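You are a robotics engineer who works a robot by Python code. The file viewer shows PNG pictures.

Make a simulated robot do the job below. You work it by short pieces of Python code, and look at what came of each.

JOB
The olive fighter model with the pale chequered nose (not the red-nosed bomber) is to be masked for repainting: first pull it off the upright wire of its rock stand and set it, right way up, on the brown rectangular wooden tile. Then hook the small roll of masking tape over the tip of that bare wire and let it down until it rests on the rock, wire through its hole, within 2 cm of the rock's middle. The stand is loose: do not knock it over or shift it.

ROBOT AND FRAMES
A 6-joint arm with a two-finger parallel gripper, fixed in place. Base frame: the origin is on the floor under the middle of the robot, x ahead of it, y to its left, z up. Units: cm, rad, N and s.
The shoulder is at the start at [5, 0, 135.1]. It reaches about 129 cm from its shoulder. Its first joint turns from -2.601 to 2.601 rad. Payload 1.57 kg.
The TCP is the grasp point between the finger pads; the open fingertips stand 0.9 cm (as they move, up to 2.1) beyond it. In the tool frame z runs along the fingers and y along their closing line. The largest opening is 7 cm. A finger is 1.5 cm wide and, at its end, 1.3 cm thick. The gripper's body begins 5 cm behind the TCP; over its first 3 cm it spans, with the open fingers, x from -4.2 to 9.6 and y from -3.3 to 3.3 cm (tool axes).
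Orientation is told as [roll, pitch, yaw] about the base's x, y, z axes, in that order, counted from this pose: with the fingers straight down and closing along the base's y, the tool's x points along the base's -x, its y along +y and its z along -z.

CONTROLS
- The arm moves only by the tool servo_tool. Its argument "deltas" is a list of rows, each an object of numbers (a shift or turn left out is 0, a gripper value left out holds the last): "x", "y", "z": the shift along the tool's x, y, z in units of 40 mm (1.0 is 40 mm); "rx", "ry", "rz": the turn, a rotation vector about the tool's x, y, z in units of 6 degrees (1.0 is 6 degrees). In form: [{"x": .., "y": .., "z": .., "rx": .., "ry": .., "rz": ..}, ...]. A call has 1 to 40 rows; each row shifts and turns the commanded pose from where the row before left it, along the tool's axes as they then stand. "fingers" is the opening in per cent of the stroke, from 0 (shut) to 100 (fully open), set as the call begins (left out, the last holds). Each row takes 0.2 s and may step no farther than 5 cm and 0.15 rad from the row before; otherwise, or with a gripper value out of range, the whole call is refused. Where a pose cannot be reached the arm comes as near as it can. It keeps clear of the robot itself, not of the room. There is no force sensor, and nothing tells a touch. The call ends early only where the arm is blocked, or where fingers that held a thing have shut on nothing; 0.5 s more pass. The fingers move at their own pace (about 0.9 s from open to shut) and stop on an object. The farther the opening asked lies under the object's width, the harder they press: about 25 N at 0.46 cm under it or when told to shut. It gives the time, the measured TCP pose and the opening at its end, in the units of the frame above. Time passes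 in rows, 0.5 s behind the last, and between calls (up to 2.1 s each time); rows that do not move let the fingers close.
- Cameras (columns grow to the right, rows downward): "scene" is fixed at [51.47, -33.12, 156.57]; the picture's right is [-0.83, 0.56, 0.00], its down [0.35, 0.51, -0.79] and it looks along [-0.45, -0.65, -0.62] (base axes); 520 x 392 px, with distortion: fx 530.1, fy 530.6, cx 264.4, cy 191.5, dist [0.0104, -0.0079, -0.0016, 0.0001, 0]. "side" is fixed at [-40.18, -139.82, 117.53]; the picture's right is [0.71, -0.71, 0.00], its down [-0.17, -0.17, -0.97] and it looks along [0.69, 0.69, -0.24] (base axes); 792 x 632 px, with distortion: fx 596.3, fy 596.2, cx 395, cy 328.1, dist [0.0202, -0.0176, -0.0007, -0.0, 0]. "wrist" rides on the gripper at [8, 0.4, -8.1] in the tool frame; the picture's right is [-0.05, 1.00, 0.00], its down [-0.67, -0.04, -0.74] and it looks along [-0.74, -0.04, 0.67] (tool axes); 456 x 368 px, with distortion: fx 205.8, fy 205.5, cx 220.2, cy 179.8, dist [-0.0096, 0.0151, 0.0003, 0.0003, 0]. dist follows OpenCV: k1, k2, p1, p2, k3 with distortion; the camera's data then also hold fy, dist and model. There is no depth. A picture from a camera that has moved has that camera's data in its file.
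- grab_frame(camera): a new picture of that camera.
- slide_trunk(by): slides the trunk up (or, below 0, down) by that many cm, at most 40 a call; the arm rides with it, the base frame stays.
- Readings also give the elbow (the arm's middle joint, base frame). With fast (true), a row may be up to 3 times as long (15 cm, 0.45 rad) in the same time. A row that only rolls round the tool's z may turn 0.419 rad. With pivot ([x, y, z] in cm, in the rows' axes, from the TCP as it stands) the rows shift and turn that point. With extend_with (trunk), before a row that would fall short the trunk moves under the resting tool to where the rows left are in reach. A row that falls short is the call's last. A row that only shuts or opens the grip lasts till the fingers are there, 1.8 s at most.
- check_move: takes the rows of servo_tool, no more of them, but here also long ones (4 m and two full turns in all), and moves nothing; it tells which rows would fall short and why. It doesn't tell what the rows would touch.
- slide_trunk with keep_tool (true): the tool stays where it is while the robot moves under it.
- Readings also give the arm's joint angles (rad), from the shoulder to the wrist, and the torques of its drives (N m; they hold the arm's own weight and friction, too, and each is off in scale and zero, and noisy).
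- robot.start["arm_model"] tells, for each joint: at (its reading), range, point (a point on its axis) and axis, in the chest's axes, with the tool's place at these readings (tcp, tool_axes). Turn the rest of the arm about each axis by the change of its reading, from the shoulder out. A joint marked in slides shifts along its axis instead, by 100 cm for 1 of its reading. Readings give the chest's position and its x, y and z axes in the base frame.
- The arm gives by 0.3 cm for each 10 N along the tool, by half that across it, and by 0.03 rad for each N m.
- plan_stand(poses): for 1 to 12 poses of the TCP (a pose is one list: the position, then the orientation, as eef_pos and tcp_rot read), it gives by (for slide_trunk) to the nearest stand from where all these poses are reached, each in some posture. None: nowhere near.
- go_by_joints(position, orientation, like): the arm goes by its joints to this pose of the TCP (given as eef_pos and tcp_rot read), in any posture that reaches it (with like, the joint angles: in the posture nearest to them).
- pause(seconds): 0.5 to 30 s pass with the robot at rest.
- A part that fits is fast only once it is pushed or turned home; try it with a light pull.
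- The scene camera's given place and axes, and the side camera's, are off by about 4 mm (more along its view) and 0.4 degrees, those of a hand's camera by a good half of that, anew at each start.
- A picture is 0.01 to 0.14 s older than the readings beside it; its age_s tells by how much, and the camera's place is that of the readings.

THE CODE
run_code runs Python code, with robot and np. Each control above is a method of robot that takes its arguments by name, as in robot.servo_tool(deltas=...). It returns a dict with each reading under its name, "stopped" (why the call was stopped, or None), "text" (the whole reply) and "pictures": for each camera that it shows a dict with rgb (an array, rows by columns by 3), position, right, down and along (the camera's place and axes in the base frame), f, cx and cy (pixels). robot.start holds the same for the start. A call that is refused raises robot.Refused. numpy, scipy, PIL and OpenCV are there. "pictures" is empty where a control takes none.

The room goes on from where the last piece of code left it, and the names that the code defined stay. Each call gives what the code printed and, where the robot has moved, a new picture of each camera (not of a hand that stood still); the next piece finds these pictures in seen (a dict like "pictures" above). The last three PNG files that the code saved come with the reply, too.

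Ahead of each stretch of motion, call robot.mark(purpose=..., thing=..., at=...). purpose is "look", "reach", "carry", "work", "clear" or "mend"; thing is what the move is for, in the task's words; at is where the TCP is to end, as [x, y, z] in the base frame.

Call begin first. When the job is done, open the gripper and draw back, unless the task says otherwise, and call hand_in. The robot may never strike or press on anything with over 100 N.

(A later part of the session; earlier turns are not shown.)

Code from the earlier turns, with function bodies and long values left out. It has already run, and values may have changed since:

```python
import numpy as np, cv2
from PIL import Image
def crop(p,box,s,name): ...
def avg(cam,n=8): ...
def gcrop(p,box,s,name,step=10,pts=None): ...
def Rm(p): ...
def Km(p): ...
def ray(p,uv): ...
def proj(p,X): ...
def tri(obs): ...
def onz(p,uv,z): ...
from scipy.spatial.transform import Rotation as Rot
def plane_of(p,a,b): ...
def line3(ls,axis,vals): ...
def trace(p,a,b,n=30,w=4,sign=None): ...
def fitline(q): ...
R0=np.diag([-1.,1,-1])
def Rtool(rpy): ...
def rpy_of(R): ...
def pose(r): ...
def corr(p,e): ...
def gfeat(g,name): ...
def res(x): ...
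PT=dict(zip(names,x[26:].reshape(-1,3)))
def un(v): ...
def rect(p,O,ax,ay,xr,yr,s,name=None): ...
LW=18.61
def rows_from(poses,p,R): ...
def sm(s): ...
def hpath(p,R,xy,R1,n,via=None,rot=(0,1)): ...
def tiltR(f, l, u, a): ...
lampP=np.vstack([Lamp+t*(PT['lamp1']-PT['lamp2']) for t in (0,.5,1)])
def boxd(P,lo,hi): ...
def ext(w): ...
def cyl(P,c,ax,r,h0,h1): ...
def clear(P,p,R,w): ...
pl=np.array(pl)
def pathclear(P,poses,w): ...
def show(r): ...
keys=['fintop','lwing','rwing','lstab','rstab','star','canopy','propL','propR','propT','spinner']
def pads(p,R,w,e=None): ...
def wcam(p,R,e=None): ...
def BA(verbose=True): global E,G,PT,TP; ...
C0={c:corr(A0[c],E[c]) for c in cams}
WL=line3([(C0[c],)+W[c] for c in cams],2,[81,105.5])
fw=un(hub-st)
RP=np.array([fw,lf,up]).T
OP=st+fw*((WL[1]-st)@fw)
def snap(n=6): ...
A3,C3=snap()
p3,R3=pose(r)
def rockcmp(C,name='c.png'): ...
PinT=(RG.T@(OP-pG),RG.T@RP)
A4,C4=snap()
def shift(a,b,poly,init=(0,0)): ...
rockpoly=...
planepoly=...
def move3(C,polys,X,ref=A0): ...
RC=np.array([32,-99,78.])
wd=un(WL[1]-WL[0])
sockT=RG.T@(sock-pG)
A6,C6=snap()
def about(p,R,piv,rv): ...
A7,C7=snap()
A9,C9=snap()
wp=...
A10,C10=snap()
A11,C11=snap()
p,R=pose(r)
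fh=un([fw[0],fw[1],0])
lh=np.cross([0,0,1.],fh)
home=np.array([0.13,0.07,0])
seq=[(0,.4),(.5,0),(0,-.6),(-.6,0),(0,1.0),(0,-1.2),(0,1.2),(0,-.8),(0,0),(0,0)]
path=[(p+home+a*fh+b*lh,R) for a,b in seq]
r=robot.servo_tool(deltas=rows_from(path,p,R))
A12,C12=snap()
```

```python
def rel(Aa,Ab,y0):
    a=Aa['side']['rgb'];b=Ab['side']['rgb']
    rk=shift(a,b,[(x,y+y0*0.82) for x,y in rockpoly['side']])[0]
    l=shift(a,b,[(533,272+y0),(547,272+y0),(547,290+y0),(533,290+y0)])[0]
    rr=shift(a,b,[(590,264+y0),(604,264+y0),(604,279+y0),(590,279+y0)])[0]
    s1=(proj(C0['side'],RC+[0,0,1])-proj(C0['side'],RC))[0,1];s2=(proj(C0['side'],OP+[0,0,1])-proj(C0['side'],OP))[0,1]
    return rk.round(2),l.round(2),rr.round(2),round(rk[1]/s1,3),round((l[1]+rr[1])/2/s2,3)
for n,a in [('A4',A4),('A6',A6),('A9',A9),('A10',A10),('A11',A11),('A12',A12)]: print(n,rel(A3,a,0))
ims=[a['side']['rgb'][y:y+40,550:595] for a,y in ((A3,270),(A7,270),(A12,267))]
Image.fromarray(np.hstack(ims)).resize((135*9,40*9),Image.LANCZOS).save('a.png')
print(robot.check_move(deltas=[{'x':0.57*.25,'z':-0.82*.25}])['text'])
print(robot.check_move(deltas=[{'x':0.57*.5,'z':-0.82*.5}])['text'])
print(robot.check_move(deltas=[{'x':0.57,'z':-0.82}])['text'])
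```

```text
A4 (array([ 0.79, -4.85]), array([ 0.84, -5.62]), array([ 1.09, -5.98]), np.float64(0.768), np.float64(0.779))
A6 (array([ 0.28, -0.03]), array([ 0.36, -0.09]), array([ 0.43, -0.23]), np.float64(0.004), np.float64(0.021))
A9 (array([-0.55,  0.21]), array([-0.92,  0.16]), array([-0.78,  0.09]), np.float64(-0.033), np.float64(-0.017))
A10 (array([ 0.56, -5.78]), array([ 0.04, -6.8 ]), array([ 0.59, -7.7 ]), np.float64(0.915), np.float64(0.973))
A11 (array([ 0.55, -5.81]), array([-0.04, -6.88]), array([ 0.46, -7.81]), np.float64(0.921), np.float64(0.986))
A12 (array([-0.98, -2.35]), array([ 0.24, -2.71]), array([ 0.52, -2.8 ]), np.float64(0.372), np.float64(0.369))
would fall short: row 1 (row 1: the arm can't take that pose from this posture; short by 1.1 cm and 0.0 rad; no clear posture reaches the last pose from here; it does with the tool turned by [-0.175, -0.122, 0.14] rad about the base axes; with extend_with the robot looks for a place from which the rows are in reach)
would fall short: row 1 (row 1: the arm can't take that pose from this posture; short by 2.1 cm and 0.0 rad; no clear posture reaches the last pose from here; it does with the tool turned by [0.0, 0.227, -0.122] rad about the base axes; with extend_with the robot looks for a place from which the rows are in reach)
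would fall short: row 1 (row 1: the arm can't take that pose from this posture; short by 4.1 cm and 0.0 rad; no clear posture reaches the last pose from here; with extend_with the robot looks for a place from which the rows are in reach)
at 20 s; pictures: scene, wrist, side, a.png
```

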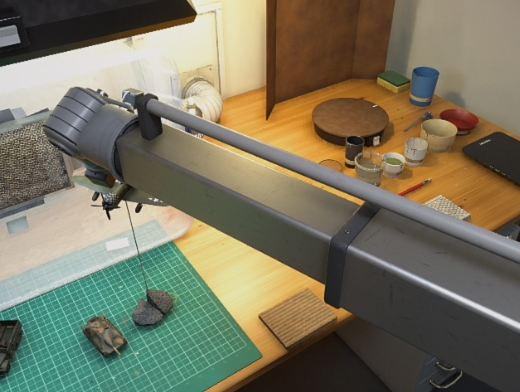

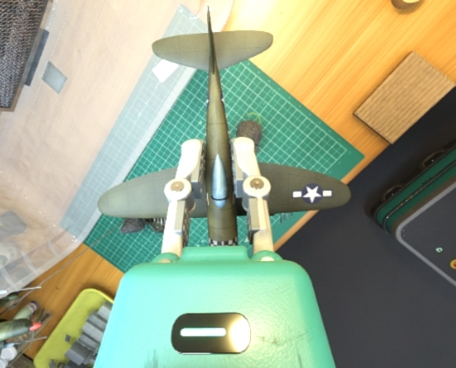

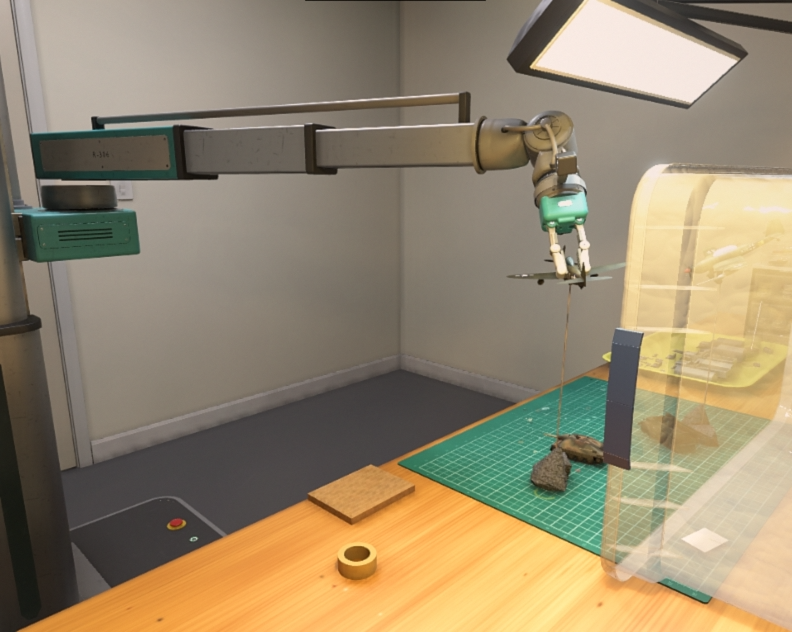

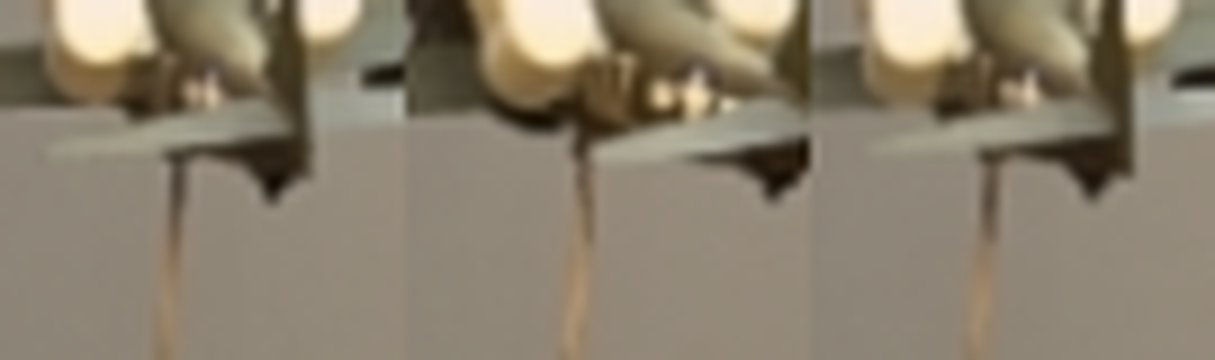

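```python
robot.mark(purpose='mend',thing='rock stand, set it back down',at=[float(v) for v in p3])
r=robot.slide_trunk(by=-0.46);show(r)
A13,C13=snap();print('rock',move3(C13,rockpoly,RC))
p,R=pose(r)
robot.mark(purpose='work',thing='olive fighter model, rock it loose on the wire',at=[float(v) for v in p])
gp=p+R@(PinT[0]+PinT[1]@np.array([-1.3,0,-.15]))
ax=un(np.r_[(p-LW*R[:,2]-(p+R@sockT))[:2],0])
path=[about(p,R,gp,-ax*np.radians(2.5)*sm(i/3)) for i in range(1,4)]
r=robot.servo_tool(deltas=rows_from(path,p,R));show(r)
A14,C14=snap();print('rock',move3(C14,rockpoly,RC));print('plane',move3(C14,planepoly,OP+2*fw))
for k in ('star','canopy'): print(k,[shift(A3['wrist']['rgb'],a['wrist']['rgb'],wp[k])[0].round(2) for a in (A12,A13,A14)])
rockcmp(C14)
gcrop(C14['side'],(500,210,635,305),8,'b.png',pts=proj(C4['side'],[PT[k] for k in keys]))
```

```text
{'t': 20.2, 'stopped': None, 'eef_pos': [31.57, -100.93, 106.98], 'tcp_rot': [-0.147, 0.581, 0.618], 'width': 1.66, 'joint angles': [1.225, 0.0, 0.253, 0.253, -0.531, -1.279, -1.81], 'joint torques': [-1.04, -0.01, -0.16, -0.09, -0.04, 0.11, -0.03], 'chest position': [-0.05, 0.06, 122.45]}
   scene [1.01 0.03] 0.048
   side [-0.88 -0.13] 0.064
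rock (array([-0.137,  0.099,  0.02 ]), [0.03, 0.03])
{'t': 21.3, 'stopped': None, 'eef_pos': [31.67, -100.67, 106.99], 'tcp_rot': [-0.191, 0.568, 0.599], 'width': 1.71, 'joint angles': [1.229, 0.0, 0.25, 0.25, -0.51, -1.248, -1.798], 'joint torques': [-0.66, -0.02, -0.06, -0.04, 0.21, 0.35, 0.06], 'chest position': [-0.04, 0.05, 122.45]}
   scene [0.95 0.07] 0.05
   side [-0.81 -0.18] 0.06
rock (array([-0.122,  0.099,  0.022]), [0.03, 0.03])
   side [-0.25 -0.67] 0.454
   scene [0.07 0.34] 0.053
plane (array([0.047, 0.102, 0.053]), [0.04, 0.04])
star [array([ 1.05, -1.14]), array([ 1.08, -1.05]), array([2.38, 0.04])]
canopy [array([0.06, 0.1 ]), array([ 0.04, -0.03]), array([-0.92,  0.45])]
at 21 s; pictures: scene, wrist, side, c.png, b.png
```

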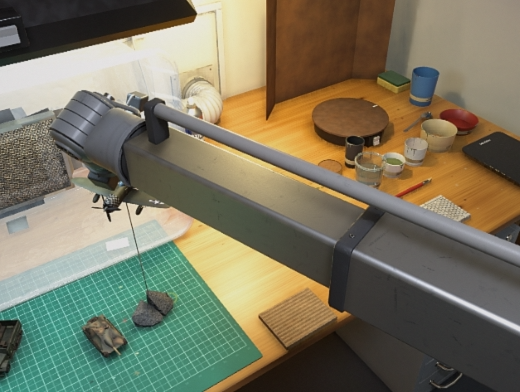

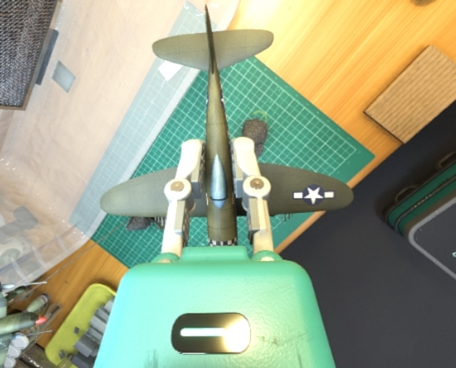

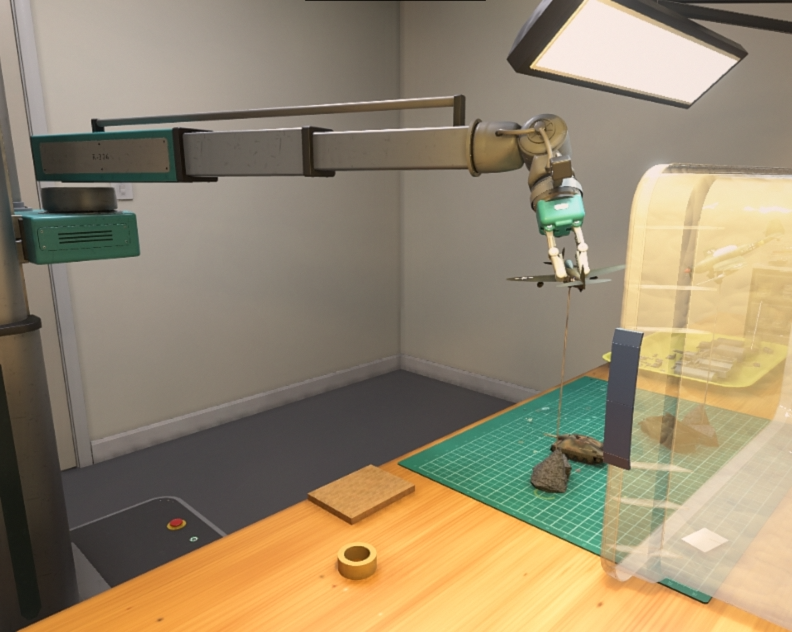

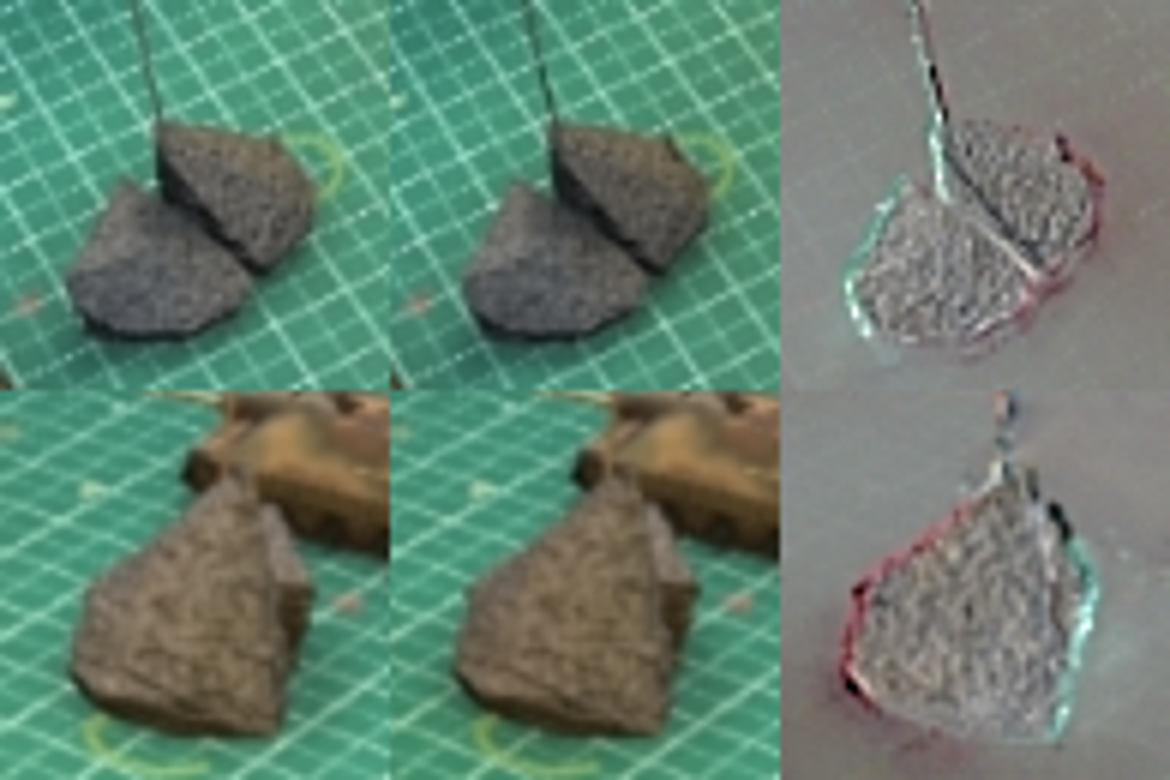

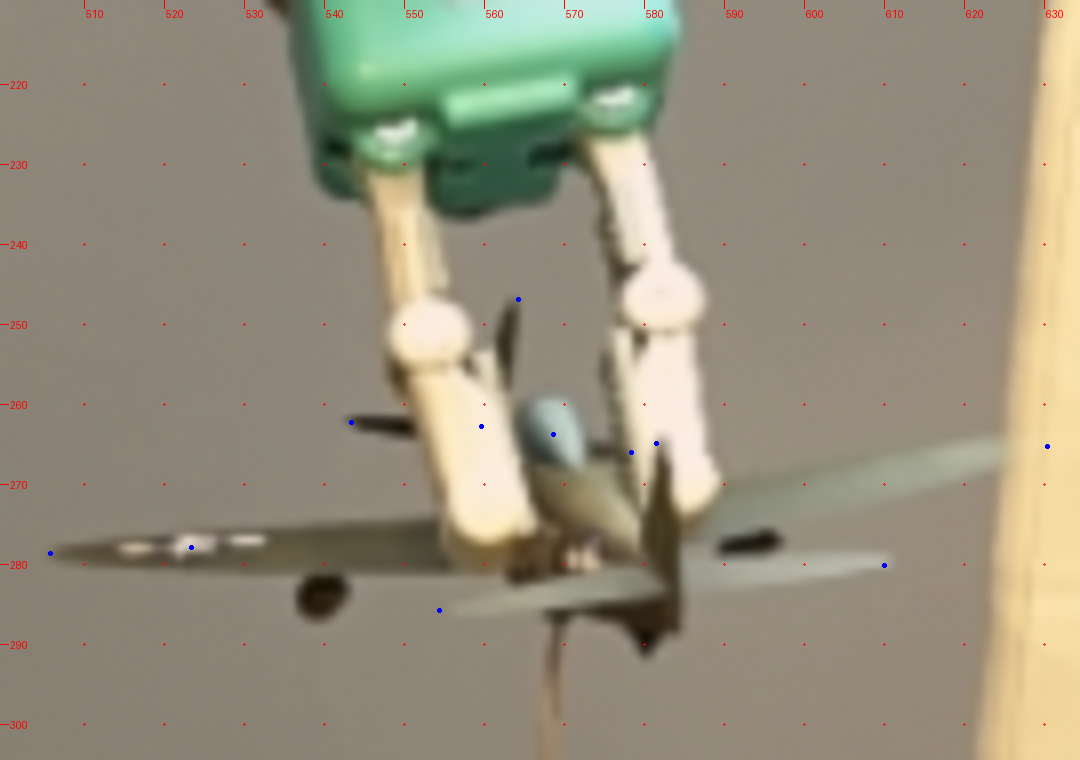

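```python
p,R=pose(r)
robot.mark(purpose='mend',thing='olive fighter model, let go to grip anew',at=[float(v) for v in p3])
q=np.r_[p3[:2],(p-LW*R[:,2])[2]+LW*R3[2,2]]
t0=robot.grab_frame(camera='side');print({k:v for k,v in t0.items() if k!='pictures'})
r=robot.servo_tool(deltas=rows_from([(q,R3)],p,R),fingers=100);show(r);print(r['text'])
ro=r
print({c:v['age_s'] for c,v in r['pictures'].items()})
fr=[robot.grab_frame(camera='wrist') for i in range(3)]
print([f['pictures']['wrist']['age_s'] for f in fr])
ims=([r['pictures']['wrist']['rgb']] if 'wrist' in r['pictures'] else [])+[f['pictures']['wrist']['rgb'] for f in fr]
Image.fromarray(np.vstack([i[130:240,90:350] for i in ims])).resize((780,330*len(ims))).save('a.png')
A15,C15=snap();print('rock',move3(C15,rockpoly,RC));print('plane',move3(C15,planepoly,OP+2*fw))
```

```text
{'stopped': None, 'text': 'taken', 'taken': ''}
{'t': 22.3, 'stopped': None, 'eef_pos': [31.69, -101.17, 106.86], 'tcp_rot': [-0.147, 0.576, 0.623], 'width': 6.96, 'joint angles': [1.227, 0.0, 0.255, 0.255, -0.52, -1.279, -1.815], 'joint torques': [0.26, -0.03, 0.02, -0.02, -0.88, 0.37, -0.01], 'chest position': [0.08, 0.01, 122.29]}
t: 22.3
eef_pos: [31.69, -101.17, 106.86]
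tcp_rot: [-0.147, 0.576, 0.623]
width: 6.96
joint angles: [1.227, 0.0, 0.255, 0.255, -0.52, -1.279, -1.815]
joint torques: [0.26, -0.03, 0.02, -0.02, -0.88, 0.37, -0.01]
elbow: [34.71, -83.74, 122.37]
joints allow a turn about the tool's z of: [4.712, -1.047]
trunk travel left (down, up): [-71.8, 25.2]
chest position: [0.08, 0.01, 122.29]
chest axes: [[1.0, 0.0, 0.0], [0.0, 1.0, 0.0001], [0.0, -0.0001, 1.0]]
{}
[0.041, 0.041, 0.041]
   scene [1.   0.05] 0.049
   side [-0.93  0.1 ] 0.066
rock (array([-0.146,  0.089, -0.006]), [0.02, 0.02])
   side [-1.35 -0.45] 0.673
   scene [ 1.35 -0.01] 0.075
plane (array([-0.154,  0.143,  0.047]), [0.02, 0.02])
at 22 s; pictures: scene, wrist, side, a.png
```

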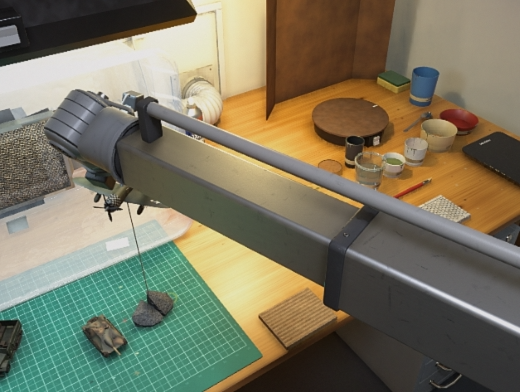

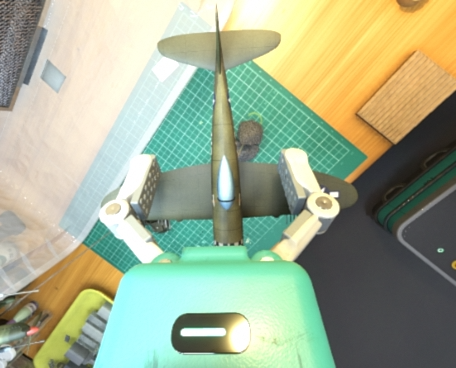

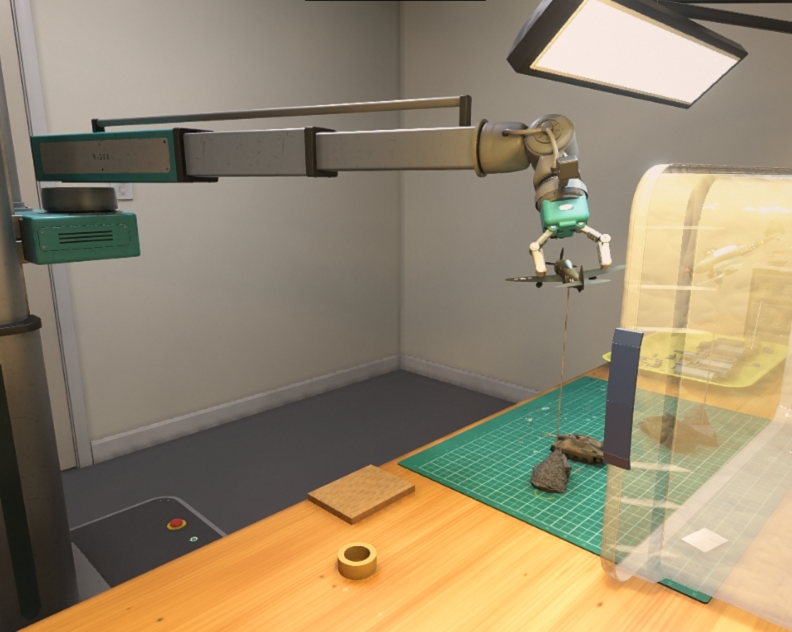

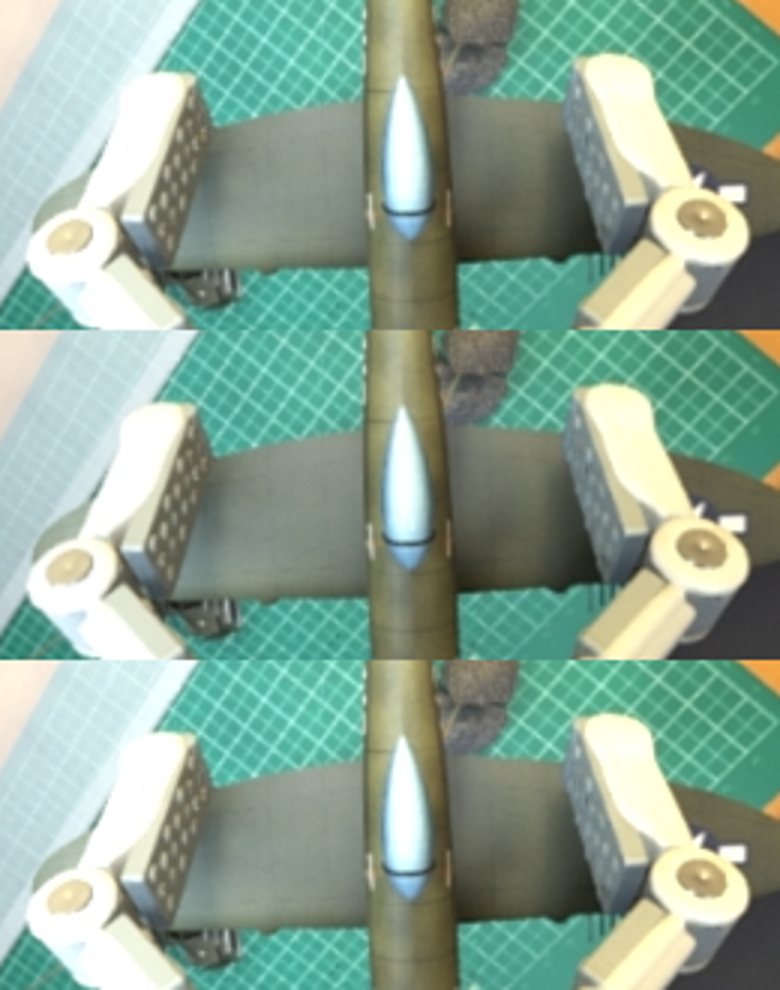

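```python
OP2=OP+np.array([-0.15,0.11,0.0])
extra=[[x,s*y,z] for s in(1,-1) for x in np.linspace(1.1,3.3,6) for y in(3.15,3.55,3.95) for z in(-1.35,-1.77,-2.2)]
extra+=[[xx,yy,-1.05+abs(yy)*.075] for yy in np.arange(-8.2,8.3,.4) for xx in np.linspace(-1,2.8,12)]
pl2=np.vstack([pl,extra])
# trim the wing to its elliptic outline
k=(np.abs(pl2[:,1])>4.1)&(pl2[:,0]>-3)&(np.abs(pl2[:,0]-(0.65+0.06*np.abs(pl2[:,1])))>2.0*np.sqrt(np.clip(1-(pl2[:,1]/8.5)**2,0,1)))
pl2=pl2[~k];plW=OP2+pl2@RP.T
wireP=np.array([WL[0]+wd*t for t in np.arange(0,24,.5)])+[-.15,.1,0]
def wingR(yaw,el):
    # tool points from the left wing tip to the fuselage, raised by el degrees
    zh=-np.cos(np.radians(yaw))*lh+np.sin(np.radians(yaw))*fh
    z=np.cos(np.radians(el))*zh+np.sin(np.radians(el))*np.array([0,0,1.])
    y=un(np.cross(fw,z));return np.array([np.cross(y,z),y,z]).T
Rw=wingR(15,3.5);print(Rw.round(2),rpy_of(Rw))
tipw=OP2+RP@np.array([1.2,4.35,-0.68])-[0,0,0.6]
pw=tipw-1.85*Rw[:,2];print('pw',pw,'wrist',pw-LW*Rw[:,2])
pre=pw-5.5*un(np.r_[Rw[:2,2],0])
def ik(p,R):
    c=p-LW*R[:,2];a=un(np.r_[c[:2]-[5,0.05],0]);q1=-np.arctan2(a[1],a[0]);s=np.cross(a,[0,0,1.]);z=R[:,2]
    q6=-np.arccos(z@a);q5=np.arctan2(-(z@s),-z[2])
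    ax6=Rot.from_rotvec(a*q5).apply(s);q7=np.arctan2(np.cross(ax6,R[:,0])@z,ax6@R[:,0])-np.pi/2
    return np.array([q1,np.linalg.norm(c[:2]-[5,0]),q5,q6,(q7+np.pi)%(2*np.pi)-np.pi])
p,R=pose(r);print(ik(p,R).round(3),r['joint angles']);print(ik(pw,Rw).round(3),ik(pw,Rw@np.diag([-1,-1,1.])).round(3))
pu=p+[0,0,2.8]
for Rx in (Rw,Rw@np.diag([-1,-1,1.])):
    path=hpath(pu,R,pre,Rx,26)
    print(pathclear(plW,path,7),pathclear(plW,path,3),pathclear(lampP,path,3))
    print(np.array([ik(*q) for q in path[::3]]).round(2))
    print(robot.check_move(deltas=rows_from(path,pu,R))['text'])
print(clear(plW,pw,Rw,2.95))
```

```text
[[-0.57  0.06  0.82]
 [-0.82 -0.02 -0.57]
 [-0.02 -1.    0.06]] [-1.63189124 -0.01655742  0.96659606]
pw [ 29.09546632 -95.12169211 104.0113967 ] wrist [ 13.81950368 -84.55351762 102.87528338]
[ 1.228 98.862 -0.522 -1.277 -1.816] [1.227, 0.0, 0.255, 0.255, -0.52, -1.279, -1.815]
[ 1.467 85.012  1.651 -0.863  3.106] [ 1.4670e+00  8.5012e+01  1.6510e+00 -8.6300e-01 -3.6000e-02]
{'fing': 2.4, 'body': 3.74, 'cam': 12.09, 'wrist': 7.22, 'arm': 13.35} {'fing': 1.13, 'body': 3.74, 'cam': 12.09, 'wrist': 7.22, 'arm': 13.35} {'fing': 5.41, 'body': 7.07, 'cam': 4.74, 'wrist': 2.13, 'arm': 7.8}
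[[ 1.230e+00  9.871e+01 -5.200e-01 -1.270e+00 -1.820e+00]
 [ 1.240e+00  9.671e+01 -4.500e-01 -1.190e+00 -1.840e+00]
 [ 1.280e+00  9.308e+01 -2.900e-01 -1.030e+00 -1.900e+00]
 [ 1.330e+00  8.890e+01 -2.000e-02 -8.500e-01 -2.060e+00]
 [ 1.380e+00  8.527e+01  3.900e-01 -7.200e-01 -2.340e+00]
 [ 1.440e+00  8.288e+01  8.700e-01 -7.000e-01 -2.690e+00]
 [ 1.480e+00  8.177e+01  1.270e+00 -7.700e-01 -2.960e+00]
 [ 1.510e+00  8.151e+01  1.520e+00 -8.600e-01 -3.110e+00]
 [ 1.520e+00  8.153e+01  1.640e+00 -9.100e-01  3.110e+00]]
would fall short: row 21, 22, 23, 25 (row 21: joint 6 at its end (1 is at the shoulder); short by 1.2 cm and 0.07 rad; another posture of the arm reaches the last pose; with extend_with the robot looks for a place from which the rows are in reach)
{'fing': 3.08, 'body': 3.78, 'cam': 12.64, 'wrist': 7.25, 'arm': 13.37} {'fing': 1.22, 'body': 3.78, 'cam': 12.64, 'wrist': 7.25, 'arm': 13.37} {'fing': 2.23, 'body': 6.48, 'cam': 0.9, 'wrist': 2.15, 'arm': 7.85}
[[ 1.230e+00  9.871e+01 -5.300e-01 -1.270e+00 -1.820e+00]
 [ 1.220e+00  9.657e+01 -6.400e-01 -1.190e+00 -1.890e+00]
 [ 1.210e+00  9.230e+01 -8.300e-01 -1.020e+00 -2.020e+00]
 [ 1.220e+00  8.678e+01 -1.070e+00 -7.400e-01 -2.170e+00]
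 [ 1.270e+00  8.173e+01 -1.370e+00 -3.700e-01 -2.250e+00]
 [ 1.350e+00  7.901e+01  2.710e+00 -1.100e-01 -3.900e-01]
 [ 1.440e+00  7.904e+01  1.890e+00 -4.800e-01  1.200e-01]
 [ 1.490e+00  8.042e+01  1.730e+00 -7.600e-01  4.000e-02]
 [ 1.520e+00  8.146e+01  1.650e+00 -9.000e-01 -3.000e-02]]
would fall short: row 16, 17, 18, 19, 20, 21, 22, 23, 24, 25, 26 (row 16: joint 4 at its end (1 is at the shoulder); short by 0.4 cm and 0.07 rad; another posture of the arm reaches the last pose; with extend_with the robot looks for a place from which the rows are in reach)
{'fing': np.float64(0.6054539177961863), 'body': np.float64(3.026333754878938), 'cam': np.float64(7.144319447466657), 'wrist': np.float64(7.63633375487894), 'arm': np.float64(15.887624536431984)}
at 22 s; pictures: scene, wrist, side
```

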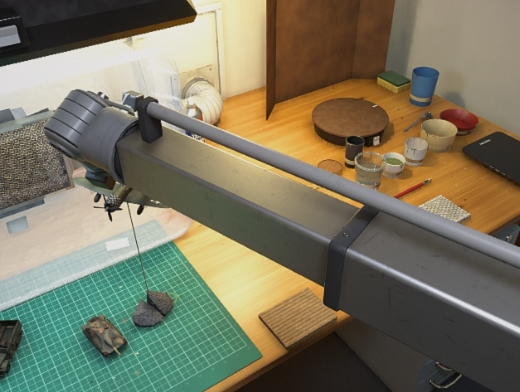

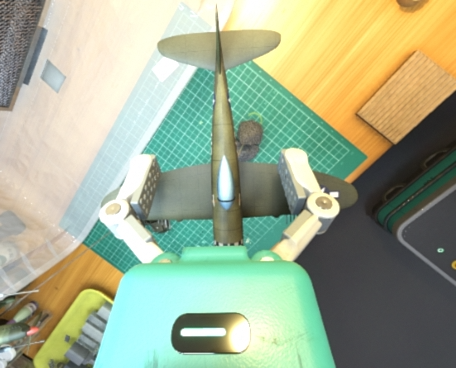

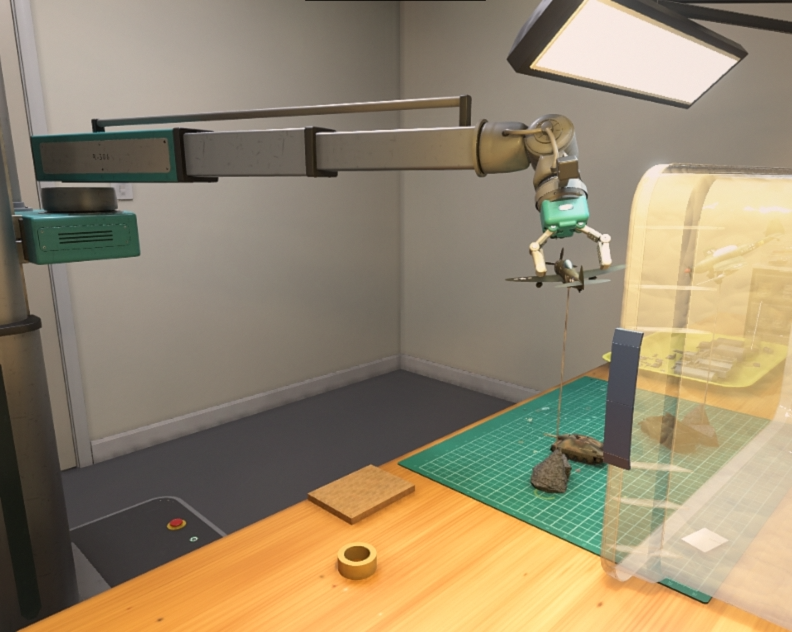

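```python
def fkR(c,q5,q6,q7):
    a=un(np.r_[np.array(c[:2])-[5,0.05],0]);q1=-np.arctan2(a[1],a[0]);s=np.cross(a,[0,0,1.])
    return (Rot.from_rotvec(a*q5)*Rot.from_rotvec(s*(q6+np.pi/2))*Rot.from_rotvec([0,0,-(q1+q7)])).as_matrix()@R0
def rollpath(p,R,xy,R1,roll,n,rr=(0,1),**kw):
    Z=lambda a:Rot.from_rotvec([0,0,a]).as_matrix()
    base=hpath(p,R,xy,R1@Z(-roll),n,**kw)
    return [(q,Q@Z(roll*sm(((i+1)/n-rr[0])/(rr[1]-rr[0])))) for i,(q,Q) in enumerate(base)]
def maxstep(rows): return max(4*np.linalg.norm([w['x'],w['y'],w['z']]) for w in rows),max(np.radians(6)*np.linalg.norm([w['rx'],w['ry'],w['rz']]) for w in rows)
Rw=wingR(15,2.0)@np.diag([-1,-1,1.])
pw=tipw-1.85*Rw[:,2];pre=pw-5.5*un(np.r_[Rw[:2,2],0])
print(ik(pre,Rw).round(2))
p,R=pose(r);pu=p+[0,0,2.5]
def trap(s,k=.2):
    s=np.clip(s,0,1);v=1/(1-k)
    return v*s*s/(2*k) if s<k else (1-v*(1-s)**2/(2*k) if s>1-k else v*(s-k/2))
def jpath(p,R,p1,R1,n,via=None,bump=0):
    a=ik(p,R);b=ik(p1,R1);c0=p-LW*R[:,2];c1=p1-LW*R1[:,2];out=[]
    m=(c0[:2]+c1[:2])/2 if via is None else np.array(via)
    for i in range(1,n+1):
        s=trap(i/n);c=np.r_[(1-s)**2*c0[:2]+2*s*(1-s)*m+s*s*c1[:2],c0[2]];q=a+(b-a)*s
        Q=fkR(c,q[2],q[3]+bump*np.sin(np.pi*s),q[4]);out.append((c+LW*Q[:,2],Q))
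    return out
for via,bump in [(None,0),((14,-76),.3),((12,-72),.4),((16,-72),.4),((10,-70),.45),((14,-68),.45)]:
    path=jpath(pu,R,pre,Rw,32,via,bump)
    print(via,bump,pathclear(plW,path,7),pathclear(plW,path,3),pathclear(lampP,path,3),np.round(maxstep(rows_from(path,pu,R)),3))
    print(np.array([q for q,Q in path[::4]]).round(0).tolist())
```

```text
[ 1.52 81.52  1.61 -0.91 -0.  ]
None 0 {'fing': 0.46, 'body': 3.4, 'cam': 7.47, 'wrist': 6.92, 'arm': 13.05} {'fing': 0.0, 'body': 3.4, 'cam': 7.47, 'wrist': 6.92, 'arm': 13.05} {'fing': 5.66, 'body': 7.33, 'cam': 5.08, 'wrist': 2.28, 'arm': 7.8} [1.653 0.141]
[[32.0, -101.0, 109.0], [32.0, -100.0, 108.0], [33.0, -97.0, 108.0], [34.0, -95.0, 109.0], [34.0, -93.0, 112.0], [32.0, -93.0, 116.0], [29.0, -92.0, 121.0], [26.0, -92.0, 125.0]]
(14, -76) 0.3 {'fing': 0.83, 'body': 3.44, 'cam': 11.03, 'wrist': 6.93, 'arm': 13.09} {'fing': 0.13, 'body': 3.44, 'cam': 11.03, 'wrist': 6.93, 'arm': 13.09} {'fing': 5.66, 'body': 7.34, 'cam': 5.06, 'wrist': 2.33, 'arm': 7.87} [1.071 0.149]
[[32.0, -101.0, 109.0], [31.0, -99.0, 109.0], [30.0, -96.0, 109.0], [29.0, -94.0, 111.0], [27.0, -93.0, 114.0], [26.0, -92.0, 117.0], [25.0, -92.0, 121.0], [25.0, -92.0, 125.0]]
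(12, -72) 0.4 {'fing': 1.09, 'body': 3.44, 'cam': 11.78, 'wrist': 6.94, 'arm': 13.1} {'fing': 0.45, 'body': 3.44, 'cam': 11.78, 'wrist': 6.94, 'arm': 13.1} {'fing': 5.66, 'body': 7.34, 'cam': 5.05, 'wrist': 2.35, 'arm': 7.9} [1.004 0.154]
[[32.0, -101.0, 109.0], [31.0, -99.0, 109.0], [30.0, -96.0, 110.0], [28.0, -94.0, 112.0], [26.0, -92.0, 115.0], [24.0, -92.0, 118.0], [24.0, -91.0, 121.0], [25.0, -92.0, 125.0]]
(16, -72) 0.4 {'fing': 1.12, 'body': 3.44, 'cam': 10.85, 'wrist': 6.94, 'arm': 13.1} {'fing': 0.53, 'body': 3.44, 'cam': 10.85, 'wrist': 6.94, 'arm': 13.1} {'fing': 5.66, 'body': 7.34, 'cam': 5.05, 'wrist': 2.35, 'arm': 7.9} [1.002 0.153]
[[32.0, -101.0, 109.0], [32.0, -99.0, 109.0], [31.0, -96.0, 110.0], [30.0, -94.0, 112.0], [28.0, -92.0, 115.0], [26.0, -91.0, 118.0], [25.0, -91.0, 121.0], [25.0, -92.0, 125.0]]
(10, -70) 0.45 {'fing': 1.24, 'body': 3.45, 'cam': 11.9, 'wrist': 6.94, 'arm': 13.11} {'fing': 0.52, 'body': 3.45, 'cam': 11.9, 'wrist': 6.94, 'arm': 13.11} {'fing': 5.66, 'body': 7.34, 'cam': 5.05, 'wrist': 2.36, 'arm': 7.91} [1.106 0.156]
[[32.0, -101.0, 109.0], [31.0, -99.0, 109.0], [29.0, -96.0, 110.0], [27.0, -94.0, 113.0], [24.0, -92.0, 116.0], [23.0, -91.0, 118.0], [23.0, -91.0, 121.0], [24.0, -92.0, 125.0]]
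(14, -68) 0.45 {'fing': 1.24, 'body': 3.45, 'cam': 11.63, 'wrist': 6.95, 'arm': 13.12} {'fing': 0.52, 'body': 3.45, 'cam': 11.63, 'wrist': 6.95, 'arm': 13.12} {'fing': 5.66, 'body': 7.34, 'cam': 5.05, 'wrist': 2.37, 'arm': 7.92} [1.075 0.155]
[[32.0, -101.0, 109.0], [31.0, -99.0, 109.0], [31.0, -95.0, 110.0], [29.0, -92.0, 113.0], [27.0, -91.0, 116.0], [25.0, -90.0, 118.0], [25.0, -91.0, 121.0], [25.0, -92.0, 125.0]]
at 22 s; pictures: none, as the robot has not moved
```

```python
robot.mark(purpose='reach',thing='olive fighter model, left wing',at=[float(v) for v in pw])
p,R=pose(r);pu=p+[0,0,3.2]
path=jpath(pu,R,pre,Rw,34,(12,-71),.42)
rows=rows_from(path,pu,R);print(maxstep(rows),pathclear(plW,path,7),pathclear(lampP,path,7))
ck=robot.check_move(deltas=rows)['text'];print(ck)
down=[(np.r_[pre[:2],z],Rw) for z in np.arange(125,103,-.5)];print(pathclear(plW,down,7))
assert 'every row' in ck
r=robot.slide_trunk(by=3.2);show(r)
p,R=pose(r)
r=robot.servo_tool(deltas=rows_from(jpath(p,R,pre,Rw,34,(12,-71),.42),p,R));show(r)
p,R=pose(r)
assert r['stopped'] is None and np.linalg.norm(p[:2]-pre[:2])<.6
r=robot.slide_trunk(by=float(pw[2]-p[2]));show(r)
print(pre,rpy_of(Rw))
A16,C16=snap();p16,R16=pose(r)
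pts=np.vstack([[PT[k]+OP2-OP for k in keys],pads(p16,R16,6.96,.73)])
gcrop(C16['wrist'],(60,0,380,270),3,'a.png',step=20,pts=proj(C16['wrist'],pts))
gcrop(C16['side'],(440,230,635,330),6,'b.png',pts=proj(C16['side'],pts))
```

```text
(np.float64(0.9743298378207572), np.float64(0.1453001145572541)) {'fing': 1.82, 'body': 4.14, 'cam': 12.41, 'wrist': 7.61, 'arm': 13.7} {'fing': 5.88, 'body': 6.72, 'cam': 4.35, 'wrist': 1.89, 'arm': 7.71}
every row is in reach
{'fing': 2.66, 'body': 8.39, 'cam': 12.47, 'wrist': 12.95, 'arm': 20.82}
{'t': 23.3, 'stopped': None, 'eef_pos': [31.6, -101.11, 109.98], 'tcp_rot': [-0.147, 0.576, 0.623], 'width': 6.96, 'joint angles': [1.229, 0.0, 0.255, 0.255, -0.52, -1.279, -1.815], 'joint torques': [-0.23, -0.03, 0.06, 0.07, -1.0, 0.37, 0.0], 'chest position': [-0.09, 0.01, 125.53]}
{'t': 30.4, 'stopped': None, 'eef_pos': [24.62, -91.93, 126.22], 'tcp_rot': [1.609, 0.029, -2.176], 'width': 6.96, 'joint angles': [1.518, 0.0, 0.168, 0.168, 1.618, -0.913, -0.002], 'joint torques': [-0.19, 0.0, -0.27, -0.17, 1.41, 0.08, -0.02], 'chest position': [-0.09, 0.02, 125.53]}
{'t': 33.4, 'stopped': None, 'eef_pos': [24.51, -91.89, 104.02], 'tcp_rot': [1.609, 0.027, -2.176], 'width': 6.96, 'joint angles': [1.518, 0.0, 0.168, 0.168, 1.62, -0.913, -0.003], 'joint torques': [0.08, -0.03, 0.08, 0.11, 1.34, 0.0, 0.07], 'chest position': [-0.0, -0.05, 103.4]}
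[ 24.57046042 -91.99121496 104.05977243] [ 1.60571265  0.02361916 -2.17518442]
at 33 s; pictures: scene, wrist, side, a.png, b.png
```

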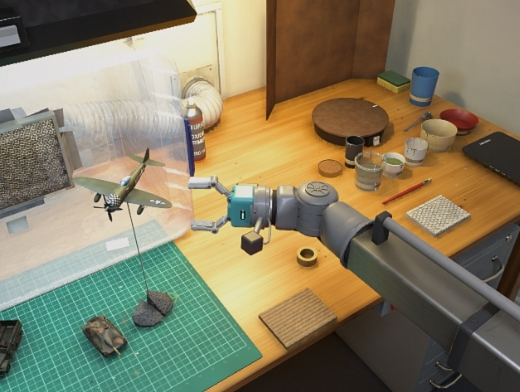

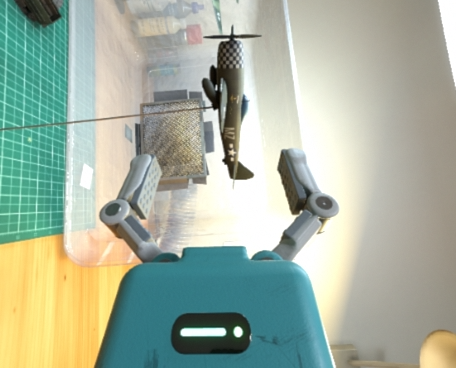

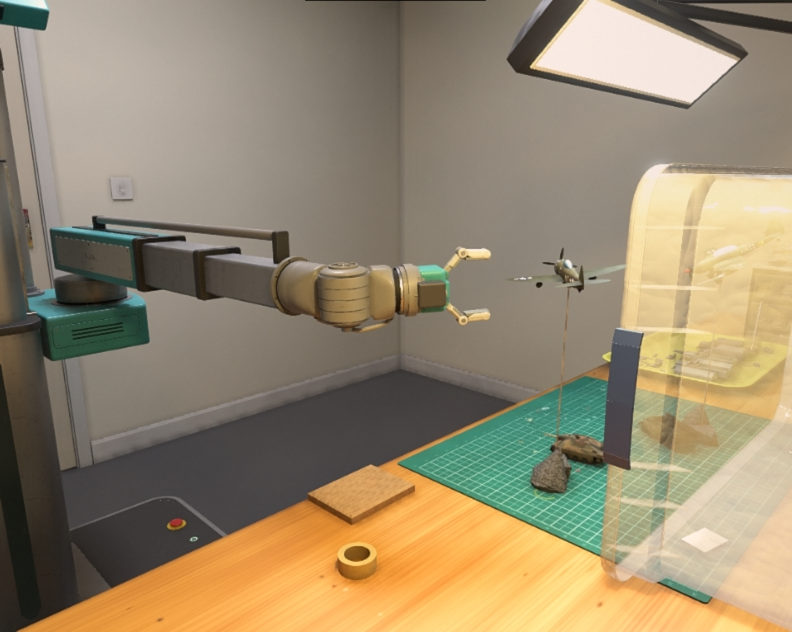

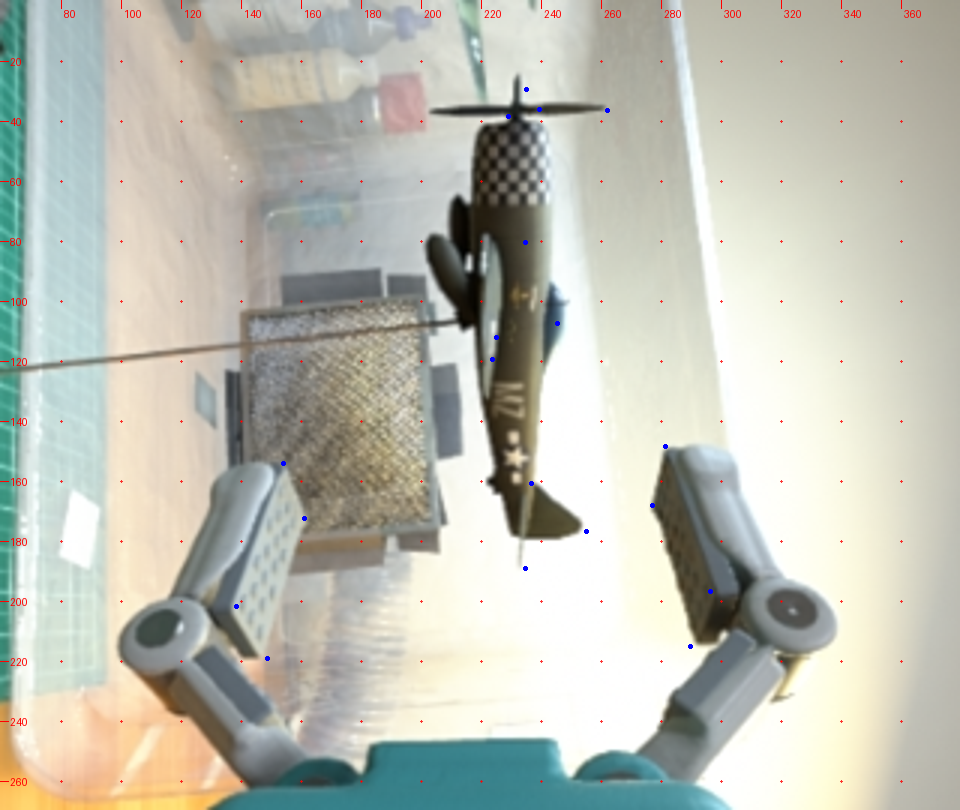

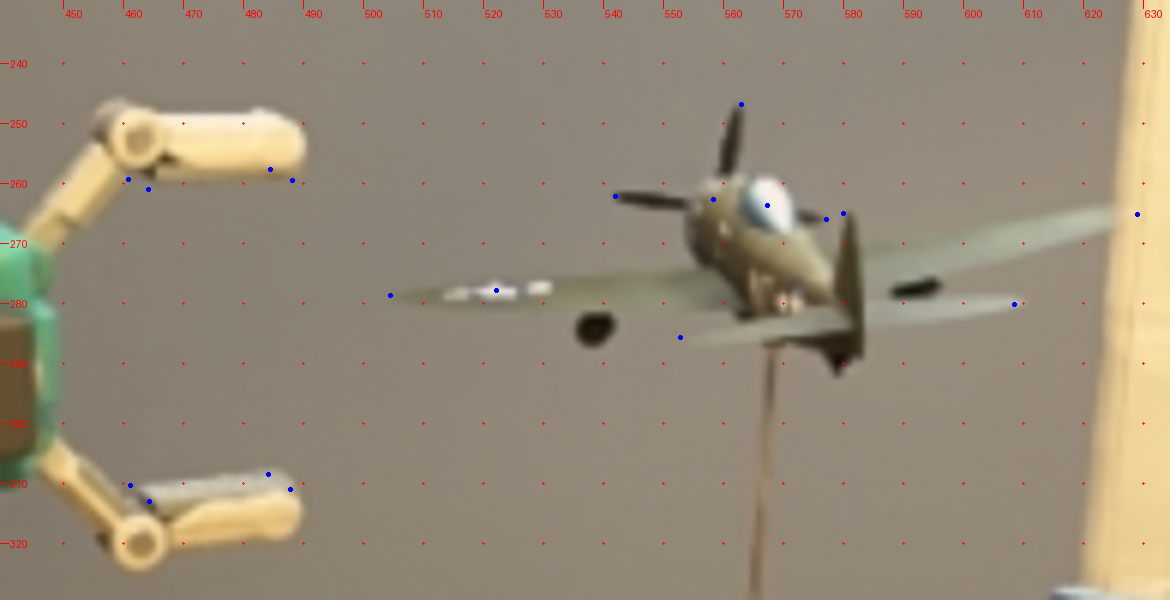

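```python
p,R=pose(r)
path=hpath(p,R,pw,R,6);print(pathclear(plW,path,3.0))
r=robot.servo_tool(deltas=rows_from(path,p,R),fingers=43);show(r)
A17,C17=snap();p17,R17=pose(r)
print('rock',move3(C17,rockpoly,RC))
pts=np.vstack([[PT[k]+OP2-OP for k in keys],pads(p17,R17,3.0,1.85)])
gcrop(C17['wrist'],(120,0,330,270),4,'a.png',step=20,pts=proj(C17['wrist'],pts))
gcrop(C17['side'],(470,240,600,320),9,'b.png',pts=proj(C17['side'],pts))
gcrop(C17['scene'],(85,140,230,250),8,'c.png',pts=proj(C17['scene'],pts))
```

```text
{'fing': 0.6, 'body': 3.01, 'cam': 8.19, 'wrist': 7.62, 'arm': 15.89}
{'t': 35.0, 'stopped': None, 'eef_pos': [29.21, -95.32, 104.02], 'tcp_rot': [1.609, 0.028, -2.177], 'width': 2.96, 'joint angles': [1.466, 0.0, 0.185, 0.185, 1.618, -0.86, -0.005], 'joint torques': [0.08, -0.03, 0.03, -0.26, 1.39, 0.04, 0.04], 'chest position': [0.01, -0.05, 103.41]}
   scene [0.93 0.02] 0.028
   side [-1.06  0.07] 0.027
rock (array([-0.143,  0.097,  0.001]), [0.01, 0.01])
at 35 s; pictures: scene, wrist, side, a.png, b.png, c.png
```

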